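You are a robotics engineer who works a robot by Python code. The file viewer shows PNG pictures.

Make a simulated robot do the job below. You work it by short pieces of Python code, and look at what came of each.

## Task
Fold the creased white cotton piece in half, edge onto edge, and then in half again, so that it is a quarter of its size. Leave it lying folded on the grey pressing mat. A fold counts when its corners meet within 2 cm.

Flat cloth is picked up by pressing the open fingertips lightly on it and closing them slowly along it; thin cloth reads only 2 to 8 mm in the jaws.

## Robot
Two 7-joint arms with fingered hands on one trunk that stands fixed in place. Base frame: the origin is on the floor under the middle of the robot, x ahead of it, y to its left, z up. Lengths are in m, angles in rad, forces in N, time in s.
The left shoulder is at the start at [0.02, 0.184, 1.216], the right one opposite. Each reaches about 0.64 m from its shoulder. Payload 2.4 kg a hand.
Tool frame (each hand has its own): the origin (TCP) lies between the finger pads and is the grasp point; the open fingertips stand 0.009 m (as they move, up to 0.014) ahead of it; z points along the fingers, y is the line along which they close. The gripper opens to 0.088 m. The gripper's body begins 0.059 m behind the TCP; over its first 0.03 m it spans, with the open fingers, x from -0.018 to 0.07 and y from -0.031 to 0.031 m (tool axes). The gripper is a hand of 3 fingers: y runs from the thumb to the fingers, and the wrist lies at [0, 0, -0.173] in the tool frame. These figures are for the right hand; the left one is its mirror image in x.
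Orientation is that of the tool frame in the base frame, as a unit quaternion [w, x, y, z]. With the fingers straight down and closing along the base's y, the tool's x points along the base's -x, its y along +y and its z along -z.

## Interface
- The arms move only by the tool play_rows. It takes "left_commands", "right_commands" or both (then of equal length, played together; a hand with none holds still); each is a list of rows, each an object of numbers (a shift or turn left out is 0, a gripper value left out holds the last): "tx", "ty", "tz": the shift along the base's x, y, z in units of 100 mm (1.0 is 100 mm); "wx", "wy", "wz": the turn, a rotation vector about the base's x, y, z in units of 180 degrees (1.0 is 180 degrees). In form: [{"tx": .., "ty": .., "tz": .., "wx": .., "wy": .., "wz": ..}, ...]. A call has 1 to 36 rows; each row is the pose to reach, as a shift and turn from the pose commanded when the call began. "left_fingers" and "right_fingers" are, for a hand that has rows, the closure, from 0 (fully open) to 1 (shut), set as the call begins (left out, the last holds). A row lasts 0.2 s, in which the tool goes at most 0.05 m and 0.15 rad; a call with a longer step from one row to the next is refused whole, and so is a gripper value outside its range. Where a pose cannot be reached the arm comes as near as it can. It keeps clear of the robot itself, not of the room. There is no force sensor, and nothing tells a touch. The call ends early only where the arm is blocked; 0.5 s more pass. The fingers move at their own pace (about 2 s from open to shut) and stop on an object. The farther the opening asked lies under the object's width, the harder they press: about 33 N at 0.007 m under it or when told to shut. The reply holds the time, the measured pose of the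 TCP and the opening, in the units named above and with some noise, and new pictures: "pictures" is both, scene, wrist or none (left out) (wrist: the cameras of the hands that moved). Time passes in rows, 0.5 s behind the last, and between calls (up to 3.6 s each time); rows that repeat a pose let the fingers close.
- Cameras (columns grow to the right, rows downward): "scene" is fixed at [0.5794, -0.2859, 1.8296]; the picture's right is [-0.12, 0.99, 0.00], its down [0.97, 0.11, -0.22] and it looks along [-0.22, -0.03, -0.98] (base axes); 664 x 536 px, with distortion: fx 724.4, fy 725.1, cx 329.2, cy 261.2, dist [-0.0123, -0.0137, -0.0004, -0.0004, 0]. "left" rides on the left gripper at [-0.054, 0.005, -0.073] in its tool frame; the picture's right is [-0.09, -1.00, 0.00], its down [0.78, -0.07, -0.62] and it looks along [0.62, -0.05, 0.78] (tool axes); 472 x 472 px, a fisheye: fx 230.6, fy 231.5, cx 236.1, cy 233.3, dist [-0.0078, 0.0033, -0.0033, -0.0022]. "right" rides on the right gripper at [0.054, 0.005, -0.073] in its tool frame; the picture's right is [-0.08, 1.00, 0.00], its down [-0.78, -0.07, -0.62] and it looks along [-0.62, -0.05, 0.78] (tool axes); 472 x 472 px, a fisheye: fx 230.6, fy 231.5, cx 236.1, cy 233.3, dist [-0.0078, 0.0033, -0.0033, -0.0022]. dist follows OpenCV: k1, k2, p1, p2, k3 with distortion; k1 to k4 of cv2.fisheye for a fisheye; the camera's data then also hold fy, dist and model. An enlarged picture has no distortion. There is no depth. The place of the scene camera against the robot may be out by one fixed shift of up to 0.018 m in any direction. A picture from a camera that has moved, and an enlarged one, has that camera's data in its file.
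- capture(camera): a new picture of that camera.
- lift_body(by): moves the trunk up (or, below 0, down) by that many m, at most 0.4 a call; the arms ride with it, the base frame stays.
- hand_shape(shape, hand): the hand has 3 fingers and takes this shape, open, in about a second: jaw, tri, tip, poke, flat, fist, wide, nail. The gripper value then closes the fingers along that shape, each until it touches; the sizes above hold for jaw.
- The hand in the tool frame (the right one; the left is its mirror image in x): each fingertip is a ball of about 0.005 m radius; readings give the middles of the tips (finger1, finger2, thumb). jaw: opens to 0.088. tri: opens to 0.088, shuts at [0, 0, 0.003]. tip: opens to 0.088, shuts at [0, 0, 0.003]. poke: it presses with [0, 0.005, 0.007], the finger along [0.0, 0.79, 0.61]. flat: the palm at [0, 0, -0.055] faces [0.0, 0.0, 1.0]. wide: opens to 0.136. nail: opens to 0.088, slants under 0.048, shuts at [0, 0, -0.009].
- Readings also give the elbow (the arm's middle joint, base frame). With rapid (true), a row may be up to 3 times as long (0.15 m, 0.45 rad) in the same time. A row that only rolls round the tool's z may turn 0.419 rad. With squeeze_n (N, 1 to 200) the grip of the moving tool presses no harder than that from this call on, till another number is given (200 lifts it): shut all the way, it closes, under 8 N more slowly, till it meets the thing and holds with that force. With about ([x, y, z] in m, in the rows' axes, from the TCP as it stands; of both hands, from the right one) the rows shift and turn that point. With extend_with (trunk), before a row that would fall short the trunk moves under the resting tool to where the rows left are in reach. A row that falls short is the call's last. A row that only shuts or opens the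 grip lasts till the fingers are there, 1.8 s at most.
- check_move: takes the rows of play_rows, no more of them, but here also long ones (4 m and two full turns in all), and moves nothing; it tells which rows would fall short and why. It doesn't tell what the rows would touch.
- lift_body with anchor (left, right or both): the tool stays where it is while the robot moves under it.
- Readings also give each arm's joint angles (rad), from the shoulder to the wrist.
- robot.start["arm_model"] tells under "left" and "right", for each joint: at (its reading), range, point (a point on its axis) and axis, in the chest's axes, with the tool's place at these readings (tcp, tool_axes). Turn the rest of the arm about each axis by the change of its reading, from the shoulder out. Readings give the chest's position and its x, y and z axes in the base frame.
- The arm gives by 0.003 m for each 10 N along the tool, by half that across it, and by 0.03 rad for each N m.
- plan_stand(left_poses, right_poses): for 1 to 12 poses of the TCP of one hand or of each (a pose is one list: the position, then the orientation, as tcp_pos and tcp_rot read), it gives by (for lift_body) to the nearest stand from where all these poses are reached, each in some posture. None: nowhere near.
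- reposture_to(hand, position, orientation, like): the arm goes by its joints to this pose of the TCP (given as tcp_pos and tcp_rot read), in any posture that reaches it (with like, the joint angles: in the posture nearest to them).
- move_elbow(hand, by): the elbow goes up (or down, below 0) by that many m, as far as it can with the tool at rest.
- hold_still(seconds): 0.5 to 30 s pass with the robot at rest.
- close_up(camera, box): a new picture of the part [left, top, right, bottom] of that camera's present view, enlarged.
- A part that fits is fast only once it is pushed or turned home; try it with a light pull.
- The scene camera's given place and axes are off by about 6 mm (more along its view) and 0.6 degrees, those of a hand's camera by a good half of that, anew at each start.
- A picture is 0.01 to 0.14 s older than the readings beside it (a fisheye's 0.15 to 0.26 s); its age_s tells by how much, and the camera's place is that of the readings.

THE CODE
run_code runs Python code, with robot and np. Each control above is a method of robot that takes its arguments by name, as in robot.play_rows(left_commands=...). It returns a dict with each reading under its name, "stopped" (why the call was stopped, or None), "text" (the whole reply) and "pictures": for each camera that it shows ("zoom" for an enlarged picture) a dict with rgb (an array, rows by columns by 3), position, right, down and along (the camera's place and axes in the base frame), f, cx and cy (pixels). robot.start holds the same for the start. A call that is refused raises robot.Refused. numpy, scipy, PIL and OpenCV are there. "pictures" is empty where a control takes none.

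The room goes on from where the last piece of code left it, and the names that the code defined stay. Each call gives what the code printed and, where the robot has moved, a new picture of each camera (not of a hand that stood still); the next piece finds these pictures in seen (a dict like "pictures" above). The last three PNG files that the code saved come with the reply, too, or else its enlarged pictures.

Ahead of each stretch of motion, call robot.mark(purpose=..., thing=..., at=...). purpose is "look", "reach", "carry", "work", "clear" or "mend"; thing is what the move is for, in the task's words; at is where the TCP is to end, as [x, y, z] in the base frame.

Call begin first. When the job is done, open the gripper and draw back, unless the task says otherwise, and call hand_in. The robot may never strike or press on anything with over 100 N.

Request:
begin()

```text
The code runs in /workdir/runs/start0.
time_s: 0.0
left_tcp_pos: [0.2748, -0.0235, 1.0602]
left_tcp_rot: [-0.001, -0.001, 1.0, 0.0]
left_opening: 0.0879
left_shape: jaw
left_fingertips: [[-0.0074, 0.0486, 0.0029], [0.0086, 0.0496, 0.0033], [-0.0003, -0.0496, 0.0028]]
left_joint angles: [1.962, 0.113, 1.239, 1.789, 1.909, 1.229, -0.019]
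left_elbow: [0.2471, 0.1877, 1.2989]
right_tcp_pos: [0.2278, -0.2344, 1.0973]
right_tcp_rot: [0.0, -0.001, 1.0, 0.0]
right_opening: 0.0881
right_shape: jaw
right_fingertips: [[0.008, 0.0486, 0.0047], [-0.0085, 0.0496, 0.004], [0.0005, -0.0492, 0.0031]]
right_joint angles: [2.96, 0.133, -0.192, 2.388, -0.18, -0.555, -1.63]
right_elbow: [0.0881, -0.222, 1.4426]
trunk travel left (down, up): [-0.429, 0.401]
chest position: [0.0008, -0.0006, 1.2147]
chest axes: [[1.0, 0.0002, -0.0002], [-0.0002, 1.0, 0.0001], [0.0002, -0.0001, 1.0]]
at 0 s; pictures: scene, right, left
```

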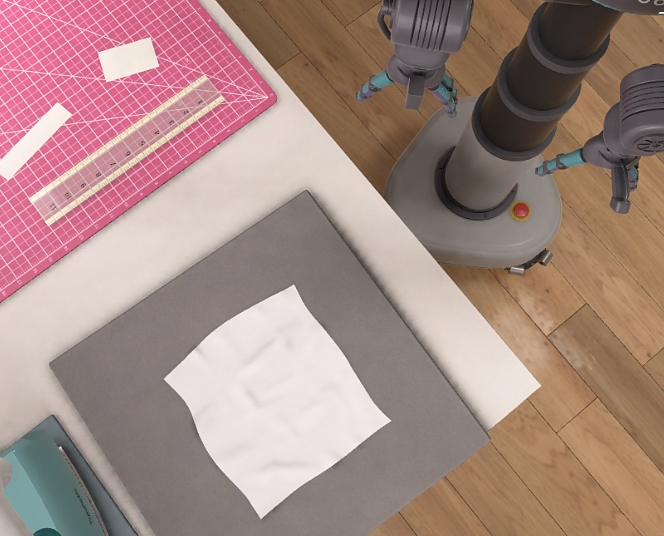

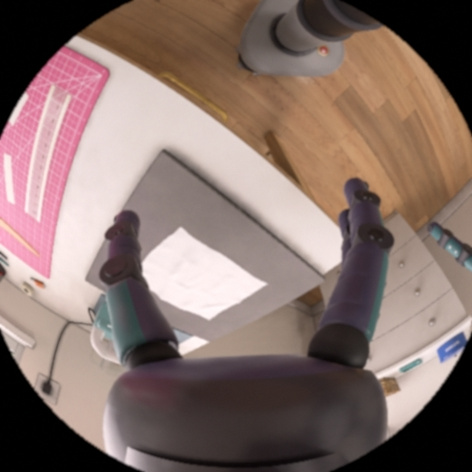

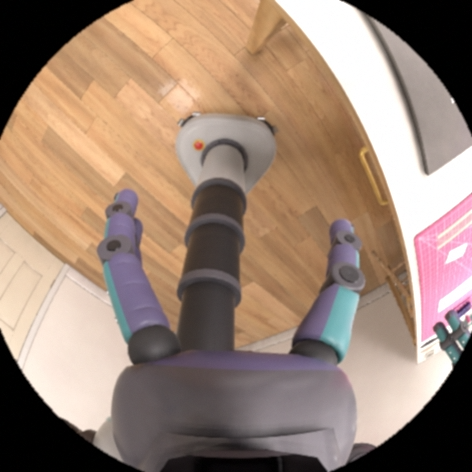

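```python
import json
s=robot.start
print(s.keys())
for k,v in s.items():
    if k not in('pictures','text'): print(k, v)
for c,p in s['pictures'].items():
    print(c,{k:(v if k!='rgb' else v.shape) for k,v in p.items()})
z=robot.close_up(camera='scene',box=[140,260,420,536])
print({k:(v if k!='rgb' else v.shape) for k,v in z['pictures']['zoom'].items()})
```

```text
dict_keys(['stopped', 'text', 'time_s', 'left_tcp_pos', 'left_tcp_rot', 'left_opening', 'left_shape', 'left_fingertips', 'left_joint angles', 'left_elbow', 'right_tcp_pos', 'right_tcp_rot', 'right_opening', 'right_shape', 'right_fingertips', 'right_joint angles', 'right_elbow', 'trunk travel left (down, up)', 'chest position', 'chest axes', 'pictures', 'arm_model'])
stopped None
time_s 0.0
left_tcp_pos [0.2748, -0.0235, 1.0602]
left_tcp_rot [-0.001, -0.001, 1.0, 0.0]
left_opening 0.0879
left_shape jaw
left_fingertips [[-0.0074, 0.0486, 0.0029], [0.0086, 0.0496, 0.0033], [-0.0003, -0.0496, 0.0028]]
left_joint angles [1.962, 0.113, 1.239, 1.789, 1.909, 1.229, -0.019]
left_elbow [0.2471, 0.1877, 1.2989]
right_tcp_pos [0.2278, -0.2344, 1.0973]
right_tcp_rot [0.0, -0.001, 1.0, 0.0]
right_opening 0.0881
right_shape jaw
right_fingertips [[0.008, 0.0486, 0.0047], [-0.0085, 0.0496, 0.004], [0.0005, -0.0492, 0.0031]]
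right_joint angles [2.96, 0.133, -0.192, 2.388, -0.18, -0.555, -1.63]
right_elbow [0.0881, -0.222, 1.4426]
trunk travel left (down, up) [-0.429, 0.401]
chest position [0.0008, -0.0006, 1.2147]
chest axes [[1.0, 0.0002, -0.0002], [-0.0002, 1.0, 0.0001], [0.0002, -0.0001, 1.0]]
arm_model {'left': {'at': [1.96227, 0.11362, 1.23953, 1.78949, 1.91026, 1.22836, -0.01955], 'range': [[-1.15192, 2.96706], [-0.40143, 2.56563], [-2.56563, 2.56563], [0.03491, 2.51327], [-2.86234, 2.86234], [-2.00713, 2.00713], [-3.00197, 3.00197]], 'point': [[0.0197, 0.1233, 0.0002], [0.0197, 0.1844, 0.0002], [0.0856, 0.1925, 0.0274], [0.2452, 0.1869, 0.0841], [0.2713, 0.1179, 0.0686], [0.2741, -0.0235, 0.0182], [0.2742, -0.0235, -0.0368]], 'axis': [[0.0, -1.0, 0.0001], [-0.3817, 0.0001, 0.9243], [-0.9183, -0.1134, -0.3793], [0.3269, 0.3232, -0.8881], [-0.0188, 0.9418, 0.3358], [0.9998, 0.0198, 0.0003], [-0.0003, 0.0001, 1.0]], 'slides': [False, False, False, False, False, False, False], 'tcp': [0.2742, -0.0235, -0.1549], 'tool_axes': [[-1.0, -0.0002, -0.0003], [-0.0002, 1.0, -0.0001], [0.0003, -0.0001, -1.0]]}, 'right': {'at': [2.95938, 0.13334, -0.19129, 2.38761, -0.17994, -0.55571, -1.63066], 'range': [[-1.15192, 2.96706], [-0.40143, 2.56563], [-2.56563, 2.56563], [0.03491, 2.51327], [-2.86234, 2.86234], [-2.00713, 2.00713], [-3.00197, 3.00197]], 'point': [[0.0197, -0.1231, 0.0002], [0.0197, -0.1842, 0.0002], [0.0326, -0.1938, 0.0702], [0.0878, -0.221, 0.2281], [0.1466, -0.2292, 0.1817], [0.2257, -0.2341, 0.0542], [0.2258, -0.2341, -0.0008]], 'axis': [[0.0, -1.0, 0.0001], [0.9835, 0.0, -0.1811], [0.1795, -0.1329, 0.9747], [0.2107, 0.973, 0.0939], [0.5269, -0.0321, -0.8493], [-0.06, -0.9982, 0.0006], [0.0003, -0.0006, -1.0]], 'slides': [False, False, False, False, False, False, False], 'tcp': [0.2258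, -0.2342, -0.1189], 'tool_axes': [[-1.0, 0.0001, -0.0003], [0.0001, 1.0, -0.0006], [0.0003, -0.0006, -1.0]]}}
scene {'position': array([ 0.5794, -0.2859,  1.8296]), 'right': array([-0.1167,  0.9932,  0.    ]), 'down': array([ 0.9694,  0.1139, -0.2175]), 'along': array([-0.2161, -0.0254, -0.9761]), 'f': 724.4, 'cx': 329.2, 'cy': 261.2, 'fy': 725.1, 'dist': array([-0.0123, -0.0137, -0.0004, -0.0004,  0.    ]), 'model': 'radial', 'age_s': 0.046, 'rgb': (536, 664, 3)}
right {'position': array([ 0.1736, -0.2294,  1.1699]), 'right': array([8.430e-02, 9.964e-01, 3.000e-04]), 'down': array([ 0.7808, -0.0661,  0.6213]), 'along': array([ 0.6191, -0.0521, -0.7836]), 'f': 230.6, 'cx': 236.1, 'cy': 233.3, 'fy': 231.5, 'dist': array([-0.0078,  0.0033, -0.0033, -0.0022]), 'model': 'fisheye', 'age_s': 0.257, 'rgb': (472, 472, 3)}
left {'position': array([ 0.3277, -0.0186,  1.1328]), 'right': array([ 8.530e-02, -9.964e-01,  1.000e-04]), 'down': array([-0.7818, -0.0669,  0.6199]), 'along': array([-0.6176, -0.053 , -0.7847]), 'f': 230.6, 'cx': 236.1, 'cy': 233.3, 'fy': 231.5, 'dist': array([-0.0078,  0.0033, -0.0033, -0.0022]), 'model': 'fisheye', 'age_s': 0.21, 'rgb': (472, 472, 3)}
{'position': array([ 0.5794, -0.2859,  1.8296]), 'right': array([-0.1167,  0.9932,  0.    ]), 'down': array([ 0.9694,  0.1139, -0.2175]), 'along': array([-0.2161, -0.0254, -0.9761]), 'f': 1404.3, 'cx': 427.6, 'cy': 2.1, 'age_s': 0.046, 'rgb': (536, 664, 3)}
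at 0 s; pictures: 002_zoom.png
```

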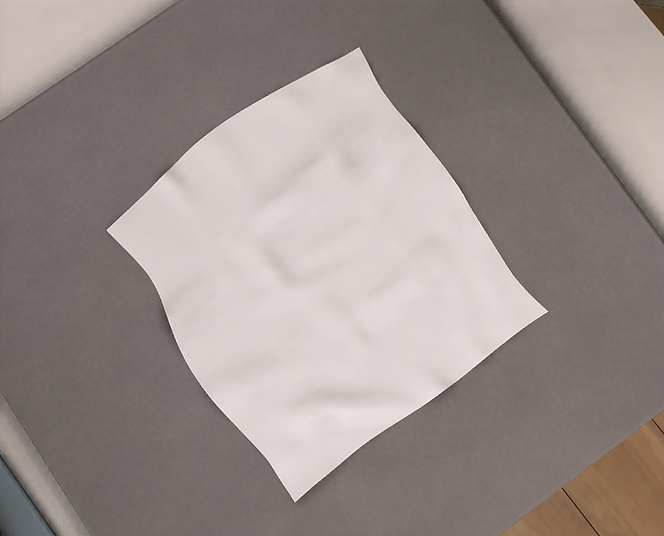

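```python
import cv2
from PIL import Image
def ray(p,uv):
    uv=np.array(uv,float).reshape(-1,1,2)
    K=np.array([[p['f'],0,p['cx']],[0,p.get('fy',p['f']),p['cy']],[0,0,1]])
    m=p.get('model')
    if m=='fisheye': n=cv2.fisheye.undistortPoints(uv,K,np.array(p['dist']))
    elif m=='radial': n=cv2.undistortPoints(uv,K,np.array(p['dist']))
    else: n=cv2.undistortPoints(uv,K,np.zeros(5))
    n=n.reshape(-1,2)
    d=n[:,:1]*p['right']+n[:,1:]*p['down']+p['along']
    return d/np.linalg.norm(d,axis=1,keepdims=True)
def onz(p,uv,z):
    d=ray(p,uv); t=(z-p['position'][2])/d[:,2]
    return p['position']+d*t[:,None]
def proj(p,X):
    X=np.array(X,float).reshape(-1,3)-p['position']
    c=np.stack([X@p['right'],X@p['down'],X@p['along']],1)
    K=np.array([[p['f'],0,p['cx']],[0,p.get('fy',p['f']),p['cy']],[0,0,1]])
    m=p.get('model')
    if m=='fisheye': return cv2.fisheye.projectPoints(c.reshape(-1,1,3),np.zeros(3),np.zeros(3),K,np.array(p['dist']))[0].reshape(-1,2)
    return cv2.projectPoints(c,np.zeros(3),np.zeros(3),K,np.array(p['dist']) if m else np.zeros(5))[0].reshape(-1,2)
def tri(obs):
    A=np.zeros((3,3));b=np.zeros(3)
    for p,uv in obs:
        d=ray(p,uv)[0];M=np.eye(3)-np.outer(d,d);A+=M;b+=M@p['position']
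    X=np.linalg.solve(A,b)
    return X,[np.linalg.norm(np.cross(X-p['position'],ray(p,uv)[0])) for p,uv in obs]
Z0=z['pictures']['zoom']
zr=robot.close_up(camera='right',box=[110,190,290,370]); ZR=zr['pictures']['zoom']
print({k:(v if k!='rgb' else v.shape) for k,v in ZR.items()})
zr2=robot.close_up(camera='right',box=[70,120,350,400]); ZR2=zr2['pictures']['zoom']
```

```text
{'position': array([ 0.1736, -0.2294,  1.1699]), 'right': array([8.430e-02, 9.964e-01, 3.000e-04]), 'down': array([ 0.7808, -0.0661,  0.6213]), 'along': array([ 0.6191, -0.0521, -0.7836]), 'f': 479.7, 'cx': 341.3, 'cy': 102.1, 'age_s': 0.257, 'rgb': (472, 472, 3)}
at 0 s; pictures: 003_zoom.png, 004_zoom.png
```

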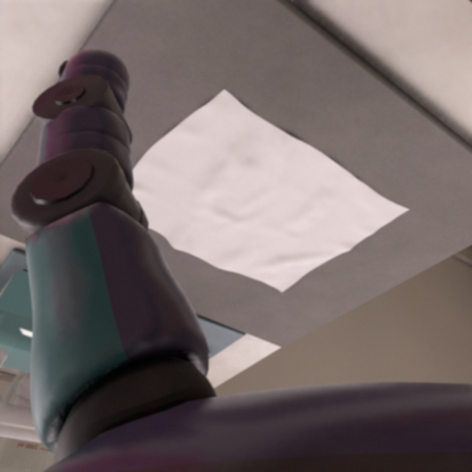

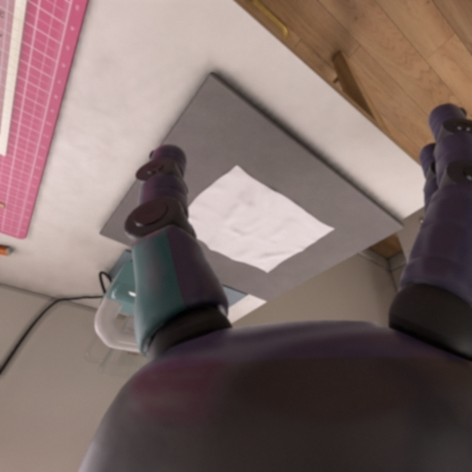

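```python
S0=robot.start['pictures']['scene']
c_s={'A':(359.5,47),'B':(548.5,311.5),'C':(295,502),'D':(106.5,230.5)}
c_r={'A':(224,89),'B':(409.5,209.5),'C':(282.5,292)}
for k in c_r: print(k,*tri([(Z0,c_s[k]),(ZR,c_r[k])]))
print('mat',*tri([(S0,(307,190)),(ZR2,(212,72))]))
print('mat',*tri([(S0,(490,437)),(ZR2,(403,225))]))
print('mat',*tri([(S0,(49,363)),(ZR2,(99,232))]))
for zz in (0.80,0.82,0.84,0.86,0.88):
    P={k:onz(Z0,v,zz)[0] for k,v in c_s.items()}
    print(zz,{k:v.round(3).tolist() for k,v in P.items()},[round(np.linalg.norm(P[a]-P[b]),3) for a,b in('AB','BC','CD','DA')])
```

```text
A [ 0.40234611 -0.35104343  0.85115688] [np.float64(0.004676401652192322), np.float64(0.004676401652192131)]
B [ 0.56727731 -0.19881938  0.85471537] [np.float64(0.005948219464432752), np.float64(0.005948219464432752)]
C [ 0.70995322 -0.35267388  0.85534233] [np.float64(0.0060362861274440615), np.float64(0.0060362861274439366)]
mat [ 0.26260457 -0.35128093  0.83976893] [np.float64(0.00456636567281298), np.float64(0.0045663656728130156)]
mat [ 0.57179355 -0.06781702  0.85114969] [np.float64(0.005870780496327759), np.float64(0.005870780496327799)]
mat [ 0.54822971 -0.66785313  0.84553917] [np.float64(0.0040644990473246625), np.float64(0.004064499047324467)]
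0.8 {'A': [0.391, -0.359, 0.8], 'B': [0.567, -0.2, 0.8], 'C': [0.716, -0.363, 0.8], 'D': [0.547, -0.524, 0.8]} [np.float64(0.237), np.float64(0.221), np.float64(0.234), np.float64(0.227)]
0.82 {'A': [0.395, -0.358, 0.82], 'B': [0.567, -0.202, 0.82], 'C': [0.714, -0.361, 0.82], 'D': [0.548, -0.519, 0.82]} [np.float64(0.232), np.float64(0.217), np.float64(0.229), np.float64(0.222)]
0.84 {'A': [0.399, -0.356, 0.84], 'B': [0.567, -0.204, 0.84], 'C': [0.711, -0.36, 0.84], 'D': [0.548, -0.515, 0.84]} [np.float64(0.227), np.float64(0.212), np.float64(0.225), np.float64(0.218)]
0.86 {'A': [0.402, -0.355, 0.86], 'B': [0.568, -0.205, 0.86], 'C': [0.708, -0.358, 0.86], 'D': [0.549, -0.51, 0.86]} [np.float64(0.223), np.float64(0.208), np.float64(0.22), np.float64(0.214)]
0.88 {'A': [0.406, -0.353, 0.88], 'B': [0.568, -0.207, 0.88], 'C': [0.706, -0.357, 0.88], 'D': [0.55, -0.506, 0.88]} [np.float64(0.218), np.float64(0.204), np.float64(0.216), np.float64(0.209)]
at 0 s; pictures: none, as the robot has not moved
```

```python
from scipy.spatial.transform import Rotation as Rot
from scipy.optimize import least_squares
AM=robot.start['arm_model']
def fk(side,q,chest=np.array([0.0008,-0.0006,1.2147]),full=False):
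    m=AM[side];R=np.eye(3);t=np.zeros(3);pts=[]
    for i in range(7):
        a=np.array(m['axis'][i]);a=a/np.linalg.norm(a);p=np.array(m['point'][i])
        pts.append(R@p+t+chest)
        Ri=Rot.from_rotvec(a*(q[i]-m['at'][i])).as_matrix()
        t=R@(p-Ri@p)+t;R=R@Ri
    P=R@np.array(m['tcp'])+t+chest;T=R@np.array(m['tool_axes']).T
    return (P,T,np.array(pts)) if full else (P,T)
for sd in('left','right'):
    m=AM[sd];q=np.array(m['at']);best=0
    for e in np.linspace(0.035,1,20):
        q[3]=e;P,T,pts=fk(sd,q,full=True);d=np.linalg.norm(pts[5]-pts[1])
        if e<0.7:print(round(e,2),round(d,4),end='; ')
    print()
def R2q(R):
    x,y,z_,w=Rot.from_matrix(R).as_quat();return [float(w),float(x),float(y),float(z_)]
def q2R(q): return Rot.from_quat([q[1],q[2],q[3],q[0]]).as_matrix()
def toolR(yaw,tilt=0,az=0):
    # yaw: heading of tool y (closing line, thumb->fingers) when upright; tilt: fingers lean toward heading az (deg)
    y=np.array([np.cos(np.radians(yaw)),np.sin(np.radians(yaw)),0]);zz=np.array([0,0,-1.]);x=np.cross(y,zz)
    R=np.stack([x,y,zz],1);a=np.radians(az)
    ax=np.array([np.sin(a),-np.cos(a),0])
    return Rot.from_rotvec(ax*np.radians(tilt)).as_matrix()@R
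print(toolR(90).round(2),toolR(90,30,0).round(2))
print('table',onz(S0,[(541,385),(216,0),(488,428)],0.84).round(3))
print('mat',onz(S0,[(307,190),(490,437),(49,363)],0.85).round(3))
print('pink',onz(S0,[(277,100),(0,303)],0.84).round(3))
for nm,pt in dict(A=(0.42,-0.355),B=(0.568,-0.225),D=(0.549,-0.49),C=(0.69,-0.36)).items():
    az=np.degrees(np.arctan2(pt[1]+0.184,pt[0]-0.02))
    for t in(0,15,30,45,60):
        r=robot.plan_stand(right_poses=[[pt[0],pt[1],0.855]+R2q(toolR(az-90,t,az))])
        print(nm,t,r['text'][:150])
```

```text
0.04 0.4608; 0.09 0.4618; 0.14 0.4625; 0.19 0.4629; 0.24 0.463; 0.29 0.4628; 0.34 0.4623; 0.39 0.4614; 0.44 0.4603; 0.49 0.4589; 0.54 0.4572; 0.59 0.4552; 0.64 0.453; 0.7 0.4504; 
0.04 0.4609; 0.09 0.4619; 0.14 0.4625; 0.19 0.4629; 0.24 0.463; 0.29 0.4628; 0.34 0.4623; 0.39 0.4615; 0.44 0.4604; 0.49 0.459; 0.54 0.4573; 0.59 0.4553; 0.64 0.453; 0.7 0.4504; 
[[-1.  0.  0.]
 [ 0.  1.  0.]
 [ 0.  0. -1.]] [[-0.87  0.    0.5 ]
 [ 0.    1.    0.  ]
 [-0.5   0.   -0.87]]
table [[ 0.497 -0.007  0.84 ]
 [-0.024 -0.531  0.84 ]
 [ 0.562 -0.075  0.84 ]]
mat [[ 0.264 -0.355  0.85 ]
 [ 0.573 -0.073  0.85 ]
 [ 0.546 -0.67   0.85 ]]
pink [[ 0.128 -0.416  0.84 ]
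 [ 0.473 -0.758  0.84 ]]
A 0 by: -0.2
A 15 by: -0.2
A 30 by: -0.1
A 45 by: -0.1
A 60 by: -0.1
B 0 by: None
B 15 by: None
B 30 by: None
B 45 by: -0.2
B 60 by: -0.3
D 0 by: None
D 15 by: None
D 30 by: None
D 45 by: None
D 60 by: None
C 0 by: None
C 15 by: None
C 30 by: None
C 45 by: None
C 60 by: None
at 0 s; pictures: scene
```

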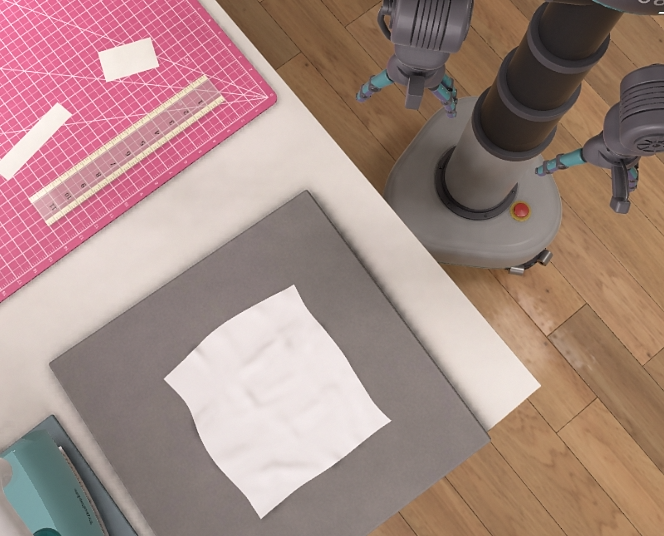

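```python
a=robot.close_up(camera='scene',box=[420,350,560,470])
b=robot.close_up(camera='right',box=[135,130,215,210])
c=robot.close_up(camera='right',box=[280,230,360,310])
```

```text
at 0 s; pictures: 026_zoom.png, 027_zoom.png, 028_zoom.png
```

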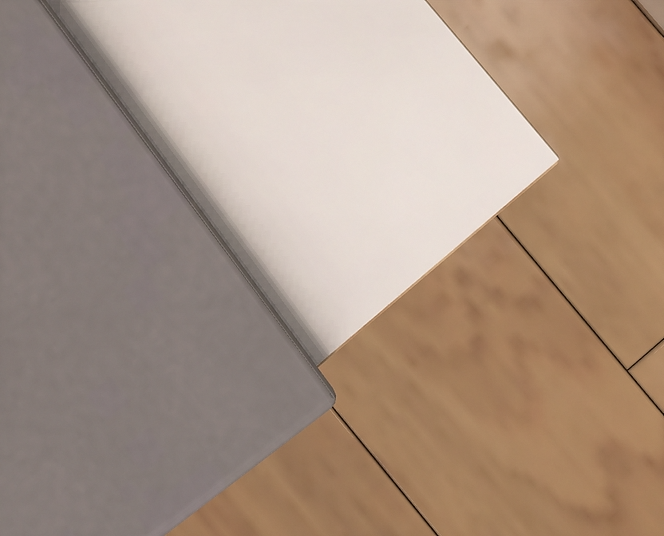

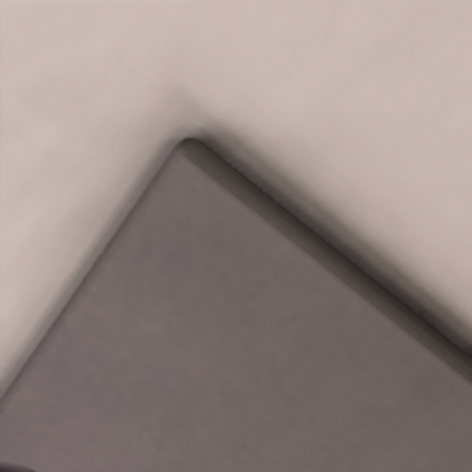

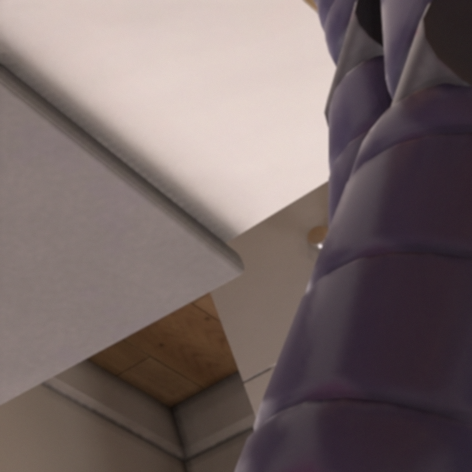

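```python
import time,shutil,os,importlib.util
print(os.cpu_count(), shutil.which('gcc'), shutil.which('cc'), [m for m in('numba','matplotlib') if importlib.util.find_spec(m)])
O=np.array([0.264,-0.355]);U=np.array([0.739,0.674]);U/=np.linalg.norm(U);V=np.array([U[1],-U[0]])
def W(u,v,z=0.855): return np.r_[O+u*U+v*V,z]
def uv(P): P=np.asarray(P)[...,:2]-O; return np.stack([P@U,P@V],-1)
for nm,(u,v) in dict(A=(0.025,0.02),M=(0.12,0.02),B=(0.225,0.02),B2=(0.3,0.02)).items():
    p=W(u,v);az=np.degrees(np.arctan2(p[1]-0.1,p[0]-0.2))
    for t in(45,60,75):
        r=robot.plan_stand(left_poses=[list(p)+R2q(toolR(az+90,t,az))])
        print(nm,t,r['text'][:150])
```

```text
2 None None []
A 45 by: None
A 60 by: None
A 75 by: None
M 45 by: None
M 60 by: None
M 75 by: -0.3
B 45 by: None
B 60 by: -0.3
B 75 by: -0.3
B2 45 by: None
B2 60 by: None
B2 75 by: -0.3
at 0 s; pictures: scene
```

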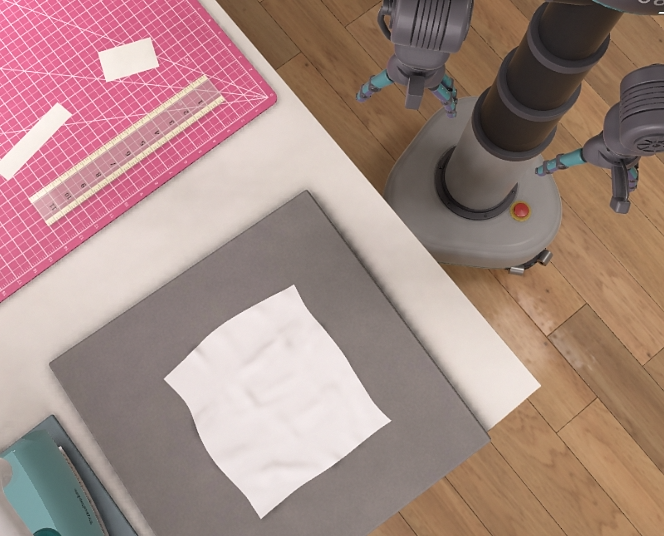

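```python
LOG=[]
def show(r):
    print('t',r['time_s'],'stop',r['stopped'],'pos',r['right_tcp_pos'],'rot',r['right_tcp_rot'],'open',r['right_opening'])
    print(' tips',r['right_fingertips'],'q',r['right_joint angles'],'elbow',r['right_elbow'],'chest',r['chest position'])
robot.mark(purpose='reach',thing='near corner of the white cotton piece',at=[0.228,-0.234,0.937])
r=robot.lift_body(by=-0.16);show(r);LOG.append(r)
```

```text
t 2.5 stop None pos [0.2273, -0.2333, 0.9375] rot [0.0, -0.001, 1.0, 0.0] open 0.0881
 tips [[0.008, 0.0486, 0.0047], [-0.0085, 0.0496, 0.004], [0.0005, -0.0492, 0.0031]] q [2.96, 0.131, -0.192, 2.386, -0.175, -0.559, -1.635] elbow [0.0896, -0.2221, 1.2837] chest [0.0001, -0.001, 1.0552]
at 2 s; pictures: scene, right, left
```

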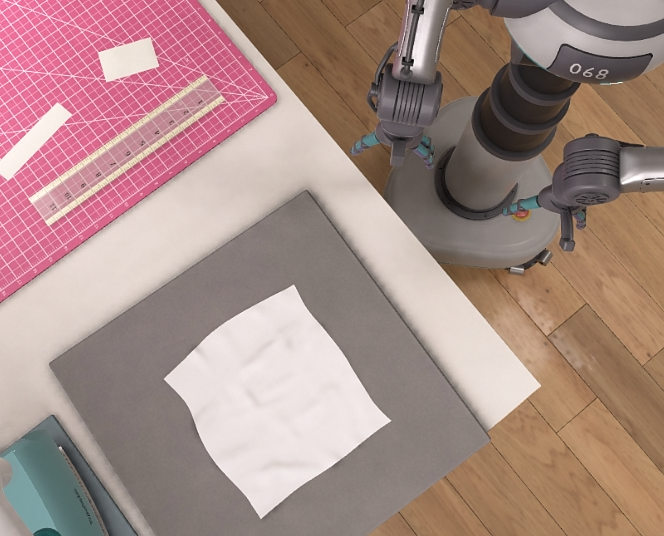

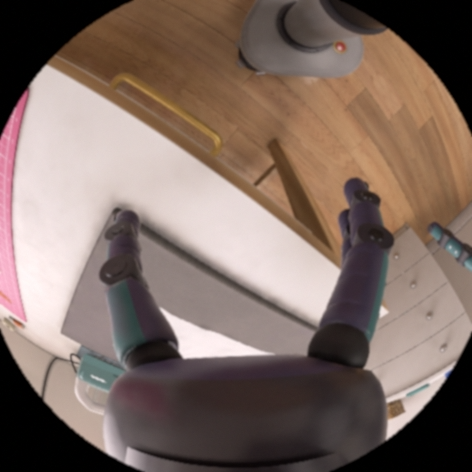

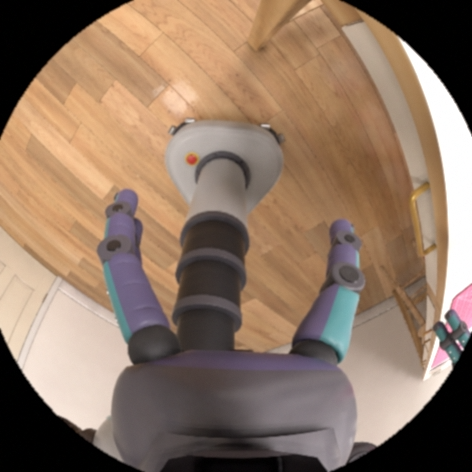

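```python
P1=seen['right']; S1=seen['scene']
import scipy.sparse as sp
from PIL import ImageDraw
class Cloth:
    def __init__(s,N=14,L=0.225,Wd=0.215,leg=0.012,mu=0.6,diag=0,k=40.,rho=0.15,damp=4.):
        s.N=N;g=np.stack(np.meshgrid(np.linspace(0,L,N),np.linspace(0,Wd,N),indexing='ij'),-1).reshape(-1,2)
        s.g=g;s.x=np.c_[g,np.zeros(len(g))];s.v=np.zeros_like(s.x);T=[]
        for i in range(N-1):
            for j in range(N-1):
                a,b,c,d=i*N+j,(i+1)*N+j,(i+1)*N+j+1,i*N+j+1
                dd=diag if diag<2 else (i+j)%2
                T+=[(a,b,c),(a,c,d)] if dd==0 else [(a,b,d),(b,c,d)]
        s.T=np.array(T);E={}
        for t in T:
            for i in range(3): E.setdefault(tuple(sorted((t[i],t[(i+1)%3]))),[]).append(t[(i+2)%3])
        s.E=np.array(list(E));n=len(g);ne=len(s.E)
        s.D=sp.csr_matrix((np.r_[np.ones(ne),-np.ones(ne)],(np.r_[np.arange(ne),np.arange(ne)],np.r_[s.E[:,0],s.E[:,1]])),shape=(ne,n));s.Dt=s.D.T.tocsr()
        s.l0=np.linalg.norm(s.D@s.x,axis=1);s.m=rho*L*Wd/n;s.k=k;s.mu=mu;s.damp=damp
        Q=np.zeros((n,n));X=s.x
        cot=lambda a,b:a@b/np.linalg.norm(np.cross(a,b))
        for (i,j),o in E.items():
            if len(o)<2: continue
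            e0=X[j]-X[i];e1=X[o[0]]-X[i];e2=X[o[1]]-X[i];e3=X[o[0]]-X[j];e4=X[o[1]]-X[j]
            c1,c2,c3,c4=cot(e0,e1),cot(e0,e2),cot(-e0,e3),cot(-e0,e4)
            K=np.array([c3+c4,c1+c2,-c1-c3,-c2-c4]);A=(np.linalg.norm(np.cross(e0,e1))+np.linalg.norm(np.cross(e0,e2)))/2
            ix=[i,j,o[0],o[1]];Q[np.ix_(ix,ix)]+=np.outer(K,K)/A
        s.Q=sp.csr_matrix(Q*rho*9.81*leg**3);s.dt=0.9/np.sqrt(k/s.m)/1.3
    def near(s,p): return int(np.argmin(np.linalg.norm(s.g-p,axis=1)))
    def run(s,T,ids=None,fn=None):
        dt=s.dt
        for it in range(int(T/dt)):
            d=s.D@s.x;l=np.sqrt((d*d).sum(1));dv=((s.D@s.v)*d).sum(1)/l
            f=-(s.Dt@(d*((s.k*(l-s.l0)+s.k*dt*0.15*dv)/l)[:,None]))-s.Q@s.x
            s.v+=dt*f/s.m;s.v[:,2]-=9.81*dt;s.v*=1-s.damp*dt
            pen=np.maximum(-(s.x[:,2]/dt+s.v[:,2]),0);s.v[:,2]+=pen
            vt=np.hypot(s.v[:,0],s.v[:,1])+1e-12;s.v[:,:2]*=np.maximum(1-s.mu*pen/vt,0)[:,None]
            if ids is not None: s.v[ids]=(fn((it+1)*dt/T)-s.x[ids])/dt
            s.x+=dt*s.v
def draw(c,size=220,view='top'):
    im=Image.new('RGB',(size,size),(120,115,115));d=ImageDraw.Draw(im);x=c.x
    if view=='top': p=x[:,:2];dep=x[:,2]+1e-3*(c.g[:,0]);nv=np.array([0,0,1.])
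    else:
        nv=np.array([0.2,-0.85,0.5]);nv/=np.linalg.norm(nv);e1=np.cross([0,0,1],nv);e1/=np.linalg.norm(e1);e2=np.cross(nv,e1);p=np.c_[x@e1,x@e2];dep=x@nv
    p=(p+0.04)/0.31*size;p[:,1]=size-p[:,1]
    n=np.cross(x[c.T[:,1]]-x[c.T[:,0]],x[c.T[:,2]]-x[c.T[:,0]]);n/=np.linalg.norm(n,axis=1,keepdims=True);sh=n@nv
    for t in np.argsort(dep[c.T].mean(1)):
        b=int(120+130*abs(sh[t]));d.polygon([tuple(q) for q in p[c.T[t]]],fill=(b,b,b) if sh[t]>0 else (b,int(b*.8),int(b*.5)))
    N=c.N
    for i,col in zip((0,N*(N-1),N*N-1,N-1),('red','green','blue','magenta')): d.ellipse([p[i,0]-3,p[i,1]-3,p[i,0]+3,p[i,1]+3],fill=col)
    return np.array(im)
sm=lambda t:t*t*(3-2*t)
def arc(c,i,tgt,h,T=2.5,snaps=None,zend=0.008):
    p0=c.x[i].copy();p1=np.r_[tgt,zend]
    def f(t):
        a=np.pi*sm(t);p=p0+(p1-p0)*(1-np.cos(a))/2;p[2]+=h*np.sin(a);return p[None]
    for a,b in((0,.5),(.5,.7),(.7,1)):
        c.run(T*(b-a),[i],lambda t:f(a+(b-a)*t))
        if snaps is not None and b<1: snaps.append(draw(c,view='side'))
    c.run(0.6)
    if snaps is not None: snaps.append(draw(c))
t0=time.time();rows=[]
for leg in(0.006,0.011,0.017):
    sn=[]
    for h in(0.09,0.045):
        c=Cloth(N=13,leg=leg);arc(c,c.near((0.225,0.1075)),(0,0.1075),h,snaps=sn)
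    rows.append(np.hstack(sn))
Image.fromarray(np.vstack(rows)).save('sim1.png');print(time.time()-t0)
rows=[]
for leg in(0.006,0.011,0.017):
    sn=[]
    c=Cloth(N=13,leg=leg);arc(c,c.near((0.225,0)),(0,0),0.08,snaps=sn);arc(c,c.near((0.225,0.215)),(0,0.215),0.05,snaps=sn)
    rows.append(np.hstack(sn))
Image.fromarray(np.vstack(rows)).save('sim2.png');print(time.time()-t0)
```

```text
8.410829544067383
13.742238998413086
at 2 s; pictures: sim1.png, sim2.png
```

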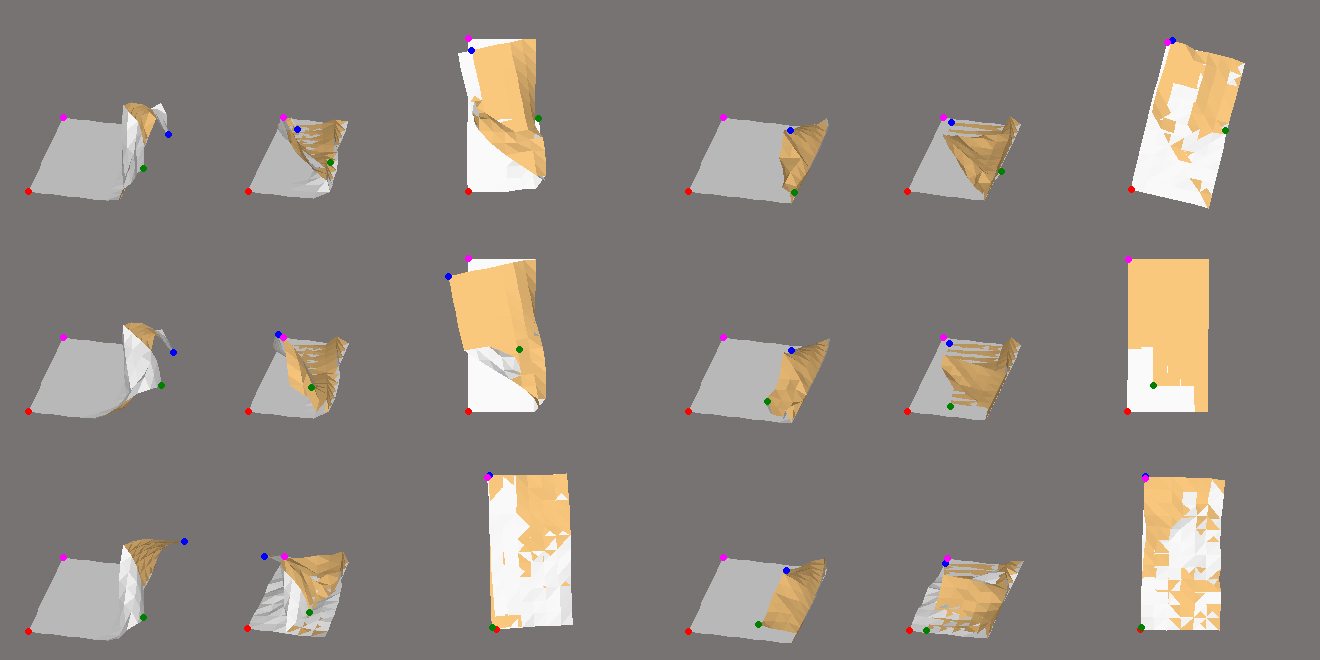

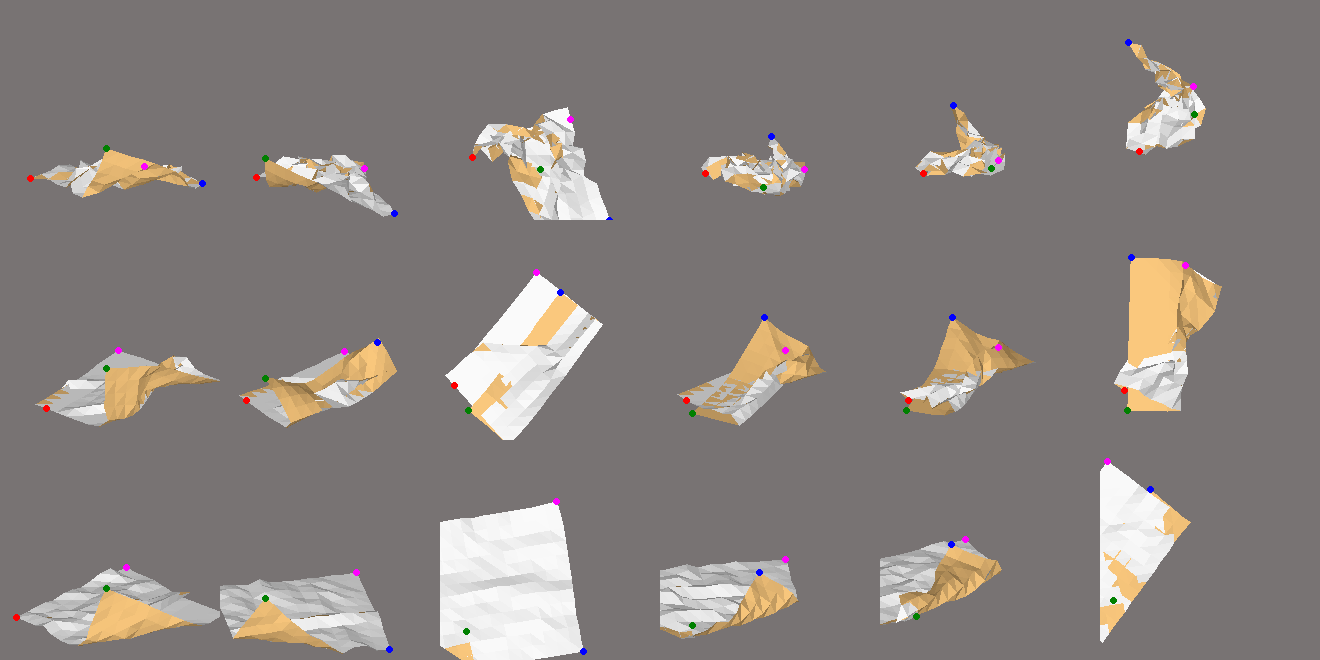

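```python
from scipy.spatial.transform import Slerp
CMD={'p':np.array([0.2278,-0.2344,0.9373]),'R':toolR(90)}
def mkrows(poses):
    rows=[]
    for p,R in poses:
        t=(np.asarray(p)-CMD['p'])*10;w=Rot.from_matrix(R@CMD['R'].T).as_rotvec()/np.pi
        rows.append(dict(tx=float(t[0]),ty=float(t[1]),tz=float(t[2]),wx=float(w[0]),wy=float(w[1]),wz=float(w[2])))
    return rows
def play(poses,fingers=None,**kw):
    a=dict(right_commands=mkrows(poses),**kw)
    if fingers is not None:a['right_fingers']=float(fingers)
    r=robot.play_rows(**a);LOG.append(r)
    CMD['p']=np.array(poses[-1][0],float);CMD['R']=poses[-1][1]
    show(r);print(' err mm',((np.array(r['right_tcp_pos'])-CMD['p'])*1000).round(1),'deg',np.degrees(Rot.from_matrix(q2R(r['right_tcp_rot'])@CMD['R'].T).as_rotvec()).round(2))
    return r
def check(poses):
    r=robot.check_move(right_commands=mkrows(poses));print(r['text'][:700]);return r
def bez(pts,R1=None,n=10,R0=None,ease=True):
    pts=[np.array(p,float) for p in pts];R0=CMD['R'] if R0 is None else R0;R1=R0 if R1 is None else R1
    w=Rot.from_matrix(R1@R0.T).as_rotvec();out=[]
    for i in range(1,n+1):
        t=i/n;t=0.5*t+0.5*sm(t) if ease else t;q=pts
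        while len(q)>1:q=[a+(b-a)*t for a,b in zip(q[:-1],q[1:])]
        out.append((q[0],Rot.from_rotvec(w*t).as_matrix()@R0))
    return out
tg=[0.432,-0.353,0.897]
ps=bez([CMD['p'],[0.38,-0.33,0.935],tg],n=9)
check(ps)
robot.mark(purpose='reach',thing='near corner of the white cotton piece',at=tg)
r=play(ps,fingers=0.5)
```

```text
every row is in reach
right fingertips at the last pose, as now bent (base frame): [[0.422, -0.304, 0.893], [0.438, -0.304, 0.893], [0.43, -0.403, 0.894]]
t 4.6 stop None pos [0.4294, -0.353, 0.8965] rot [-0.001, -0.001, 1.0, 0.0] open 0.0441
 tips [[0.0075, 0.027, 0.0038], [-0.0085, 0.0266, 0.0036], [-0.0003, -0.0278, 0.0021]] q [2.021, 0.414, -0.021, 0.799, -0.169, -1.192, -1.894] elbow [0.232, -0.2801, 1.1266] chest [0.0002, -0.001, 1.0552]
 err mm [-2.6  0.  -0.5] deg [0.   0.11 0.11]
at 5 s; pictures: scene, right
```

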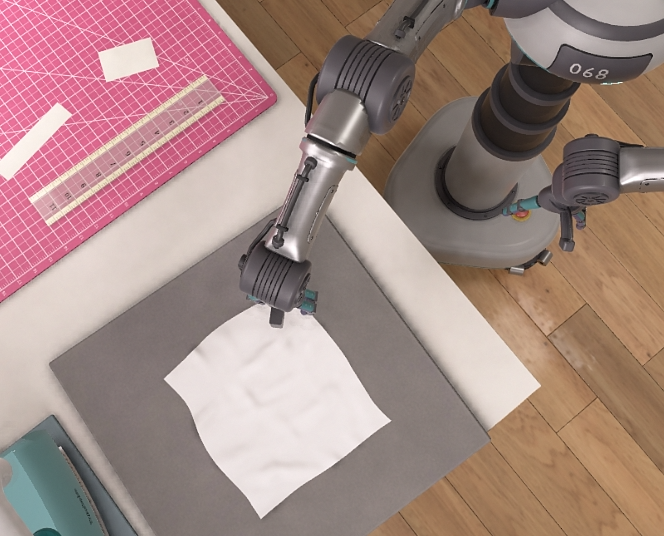

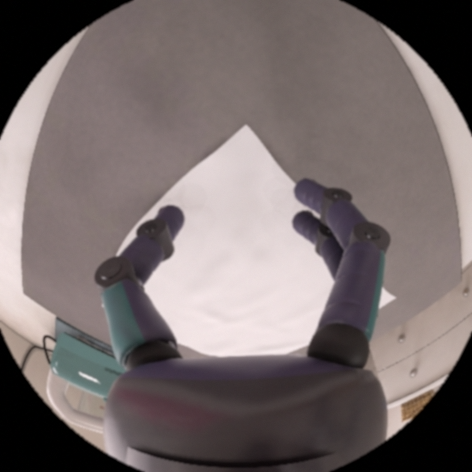

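```python
r=robot.capture(camera='right');P2=r['pictures']['right'];print(r.get('right_tcp_pos'),P2['position'],P2['along'])
Z2=robot.close_up(camera='right',box=[150,100,350,300])['pictures']['zoom']
ZS=robot.close_up(camera='scene',box=[200,210,360,350])['pictures']['zoom']
def up(p,box,k=6):
    l,t,r_,b=box;return cv2.resize(p['rgb'][t:b,l:r_],None,fx=k,fy=k,interpolation=cv2.INTER_CUBIC)
P0=robot.start['pictures']['right']
def tile(ims): 
    h=max(i.shape[0] for i in ims);return np.hstack([np.pad(i,((0,h-i.shape[0]),(0,4),(0,0))) for i in ims])
Image.fromarray(tile([up(P0,(160,210,200,250),10),up(P1,(140,290,180,330),10),up(P2,(226,110,266,150),10)])).save('a.png')
Image.fromarray(Z2['rgb']).save('b.png');Image.fromarray(ZS['rgb']).save('c.png')
```

```text
None [ 0.3784 -0.349   0.9692] [ 0.6181 -0.0519 -0.7844]
at 5 s; pictures: a.png, b.png, c.png
```

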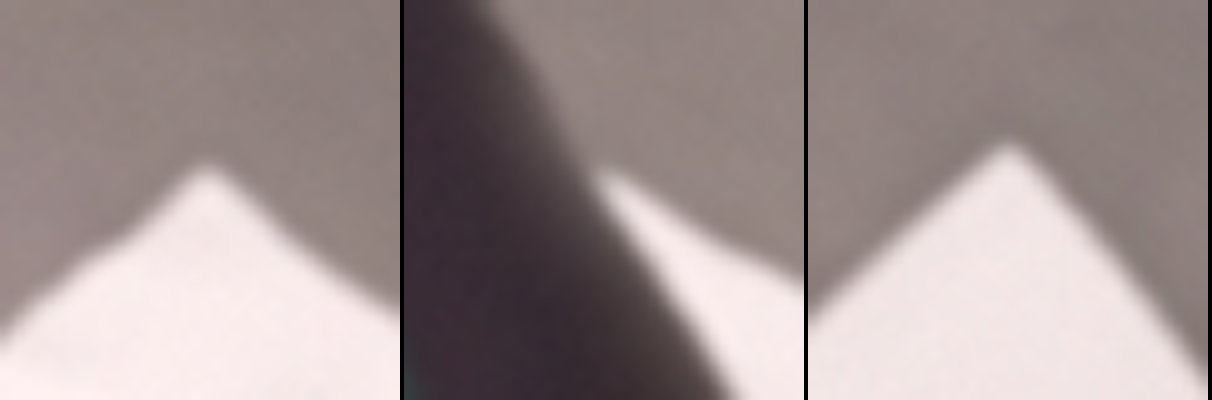

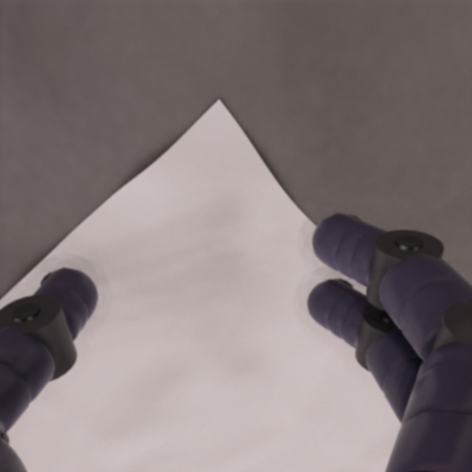

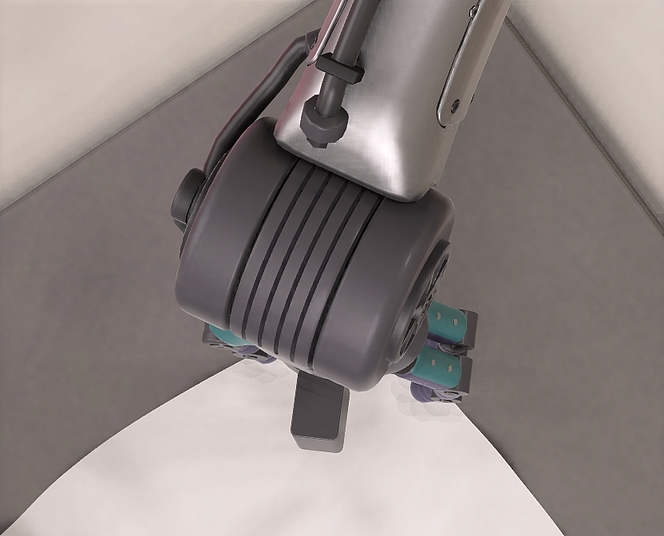

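```python
oA=[(P0,(180.2,225.5)),(P1,(159.0,306.0)),(P2,(245.7,123.1))]
print(tri(oA));print(tri([oA[0],oA[2]]));print(tri(oA[1:]))
print('B',tri([(ZR,c_r['B']),(P2,(397,297))]))
print('matD',tri([(ZR2,(99,232)),(P2,(22,292)),(P1,(61,333))]))
rr=LOG[-1];Rr=q2R(rr['right_tcp_rot']);tips=np.array(rr['right_tcp_pos'])+np.array(rr['right_fingertips'])@Rr.T
im=cv2.resize(Z2['rgb'],None,fx=2,fy=2,interpolation=cv2.INTER_CUBIC)
for t in tips:
    q=proj(Z2,t)[0];rad=0.005/((t-Z2['position'])@Z2['along'])*Z2['f'];print(q,rad)
    cv2.circle(im,tuple(int(round(v*2+.5)) for v in q),int(rad*2),(0,255,0),1)
Image.fromarray(im).save('a.png')
```

```text
(array([ 0.40005077, -0.34552737,  0.85521539]), [np.float64(0.0025461024333439156), np.float64(0.0020411554303854007), np.float64(0.0010465205335994637)])
(array([ 0.40144762, -0.34670086,  0.84968442]), [np.float64(0.000822156566352455), np.float64(0.0008221565663524399)])
(array([ 0.40114854, -0.3454673 ,  0.85621351]), [np.float64(0.0008748446694467178), np.float64(0.0008748446694465409)])
B (array([ 0.56615808, -0.19316314,  0.8568211 ]), [np.float64(0.0006702690355550818), np.float64(0.0006702690355552649)])
matD (array([ 0.53741524, -0.64601522,  0.85859132]), [np.float64(0.002620109679855734), np.float64(0.0018863541258533156), np.float64(0.0013314868402622359)])
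[334.31280537 246.41594016] 25.77898504463301
[324.81818661 312.81353529] 23.13767299820773
[ 66.13752955 303.82756022] 23.9832334559309
at 5 s; pictures: a.png
```

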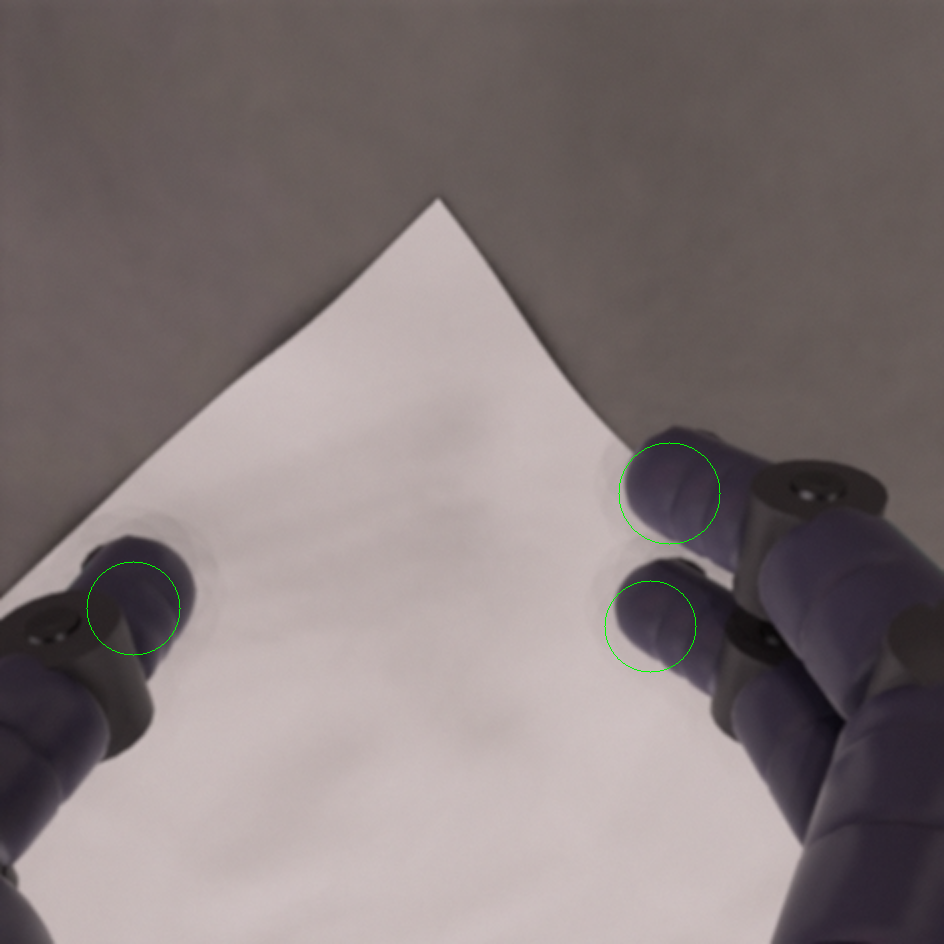

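```python
Image.fromarray(np.vstack([tile([up(P0,(245,265,285,305),8),up(P2,(375,277,415,317),8),up(P0,(145,130,185,170),8),up(P0,(305,255,345,295),8)]),
 tile([up(P0,(66,258,106,298),8),up(P1,(42,313,82,353),8),up(P2,(4,272,44,312),8),up(P1,(96,188,136,228),8)])])).save('a.png')
```

```text
at 5 s; pictures: a.png
```

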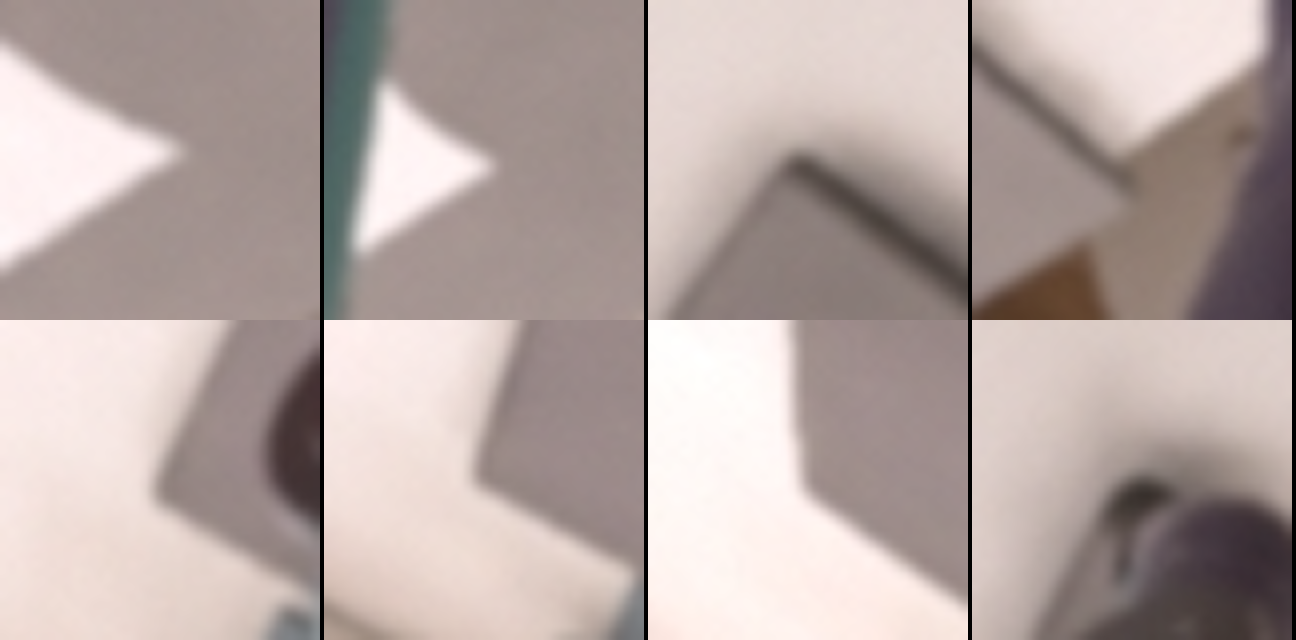

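```python
def adj(p,par):
    B=np.stack([p['right'],p['down'],p['along']],1);q=dict(p);B2=B@Rot.from_rotvec(par[3:6]).as_matrix()
    q['position']=p['position']+B@par[:3];q['right'],q['down'],q['along']=B2.T;return q
OBS={'A':[('h',P0,(180.2,225.5)),('h',P1,(159.0,306.0)),('h',P2,(245.7,123.1)),('s',Z0,c_s['A'])],
'B':[('h',P0,(268.3,283.6)),('h',P2,(396.6,297.4)),('s',Z0,c_s['B'])],
'C':[('h',ZR,c_r['C']),('s',Z0,c_s['C'])],
'mD':[('h',P0,(84.6,279.8)),('h',P1,(60.0,333.0)),('h',P2,(23,293)),('s',S0,(49,363))],
'mO':[('h',P0,(163.4,151.5)),('s',S0,(307,190))],
'mB':[('h',P0,(325,279.5)),('s',S0,(490,437.5))]}
names=list(OBS);X0=np.array([tri([(p,u) for _,p,u in OBS[n]])[0] for n in names])
tipobs=[(339,240.5),(331,303),(72,294)]
def res(x):
    h,s_=x[:6],x[6:12];X=x[12:].reshape(-1,3);out=[h[:3]/0.002,h[3:]/0.005,s_[:3]/0.012,s_[3:]/0.008]
    for n,Xi in zip(names,X):
        for k,p,u in OBS[n]:
            sg=0.7*(p['f']/(231 if k=='h' else 724))*(1.5 if n[0]=='m' else 1)
            out.append((proj(adj(p,h if k=='h' else s_),Xi)[0]-u)/sg)
    for t,u in zip(tips,tipobs): out.append((proj(adj(Z2,h),t)[0]-u)/6)
    out.append((X[:3,2]-X[:3,2].mean())/0.001);out.append((X[3:,2]-X[:3,2].mean()+0.003)/0.002)
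    return np.concatenate(out)
sol=least_squares(res,np.r_[np.zeros(12),X0.ravel()]);HP,SP=sol.x[:6],sol.x[6:12]
cov=np.linalg.inv(sol.jac.T@sol.jac)
print(HP.round(4),SP.round(4),sol.cost);print(dict(zip(names,sol.x[12:].reshape(-1,3).round(4).tolist())),np.sqrt(np.diag(cov))[12:15])
```

```text
[-0.0008  0.001  -0.     -0.0059 -0.0033  0.0022] [ 0.0062 -0.0004 -0.0073 -0.001   0.0022 -0.0009] 7.311274272012386
{'A': [0.4017, -0.3472, 0.8584], 'B': [0.5686, -0.1957, 0.859], 'C': [0.7108, -0.35, 0.8592], 'mD': [0.5476, -0.6607, 0.8568], 'mO': [0.2652, -0.3454, 0.8559], 'mB': [0.5751, -0.0644, 0.8561]} [0.00109352 0.00076007 0.00182556]
at 5 s; pictures: none, as the robot has not moved
```

```python
H=lambda p:adj(p,HP);Sx=lambda p:adj(p,SP)
tg=[0.438,-0.347,0.8655]
ps=bez([CMD['p'],[0.438,-0.347,0.875],tg],n=5)
robot.mark(purpose='reach',thing='near corner of the white cotton piece',at=tg)
r=play(ps,pictures='wrist')
Z3=robot.close_up(camera='right',box=[140,130,360,350])['pictures']['zoom']
```

```text
t 6.1 stop None pos [0.4367, -0.3465, 0.8704] rot [0.003, -0.001, 1.0, 0.002] open 0.0436
 tips [[0.0081, 0.0266, 0.0022], [-0.0083, 0.0265, 0.0034], [0.0004, -0.0286, 0.0015]] q [1.927, 0.403, 0.007, 0.749, -0.152, -1.154, -1.888] elbow [0.2346, -0.2775, 1.1084] chest [-0.0005, 0.0005, 1.0567]
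 err mm [-1.3  0.5  4.9] deg [ 0.23 -0.34  0.11]
at 6 s; pictures: scene, right, 051_zoom.png
```

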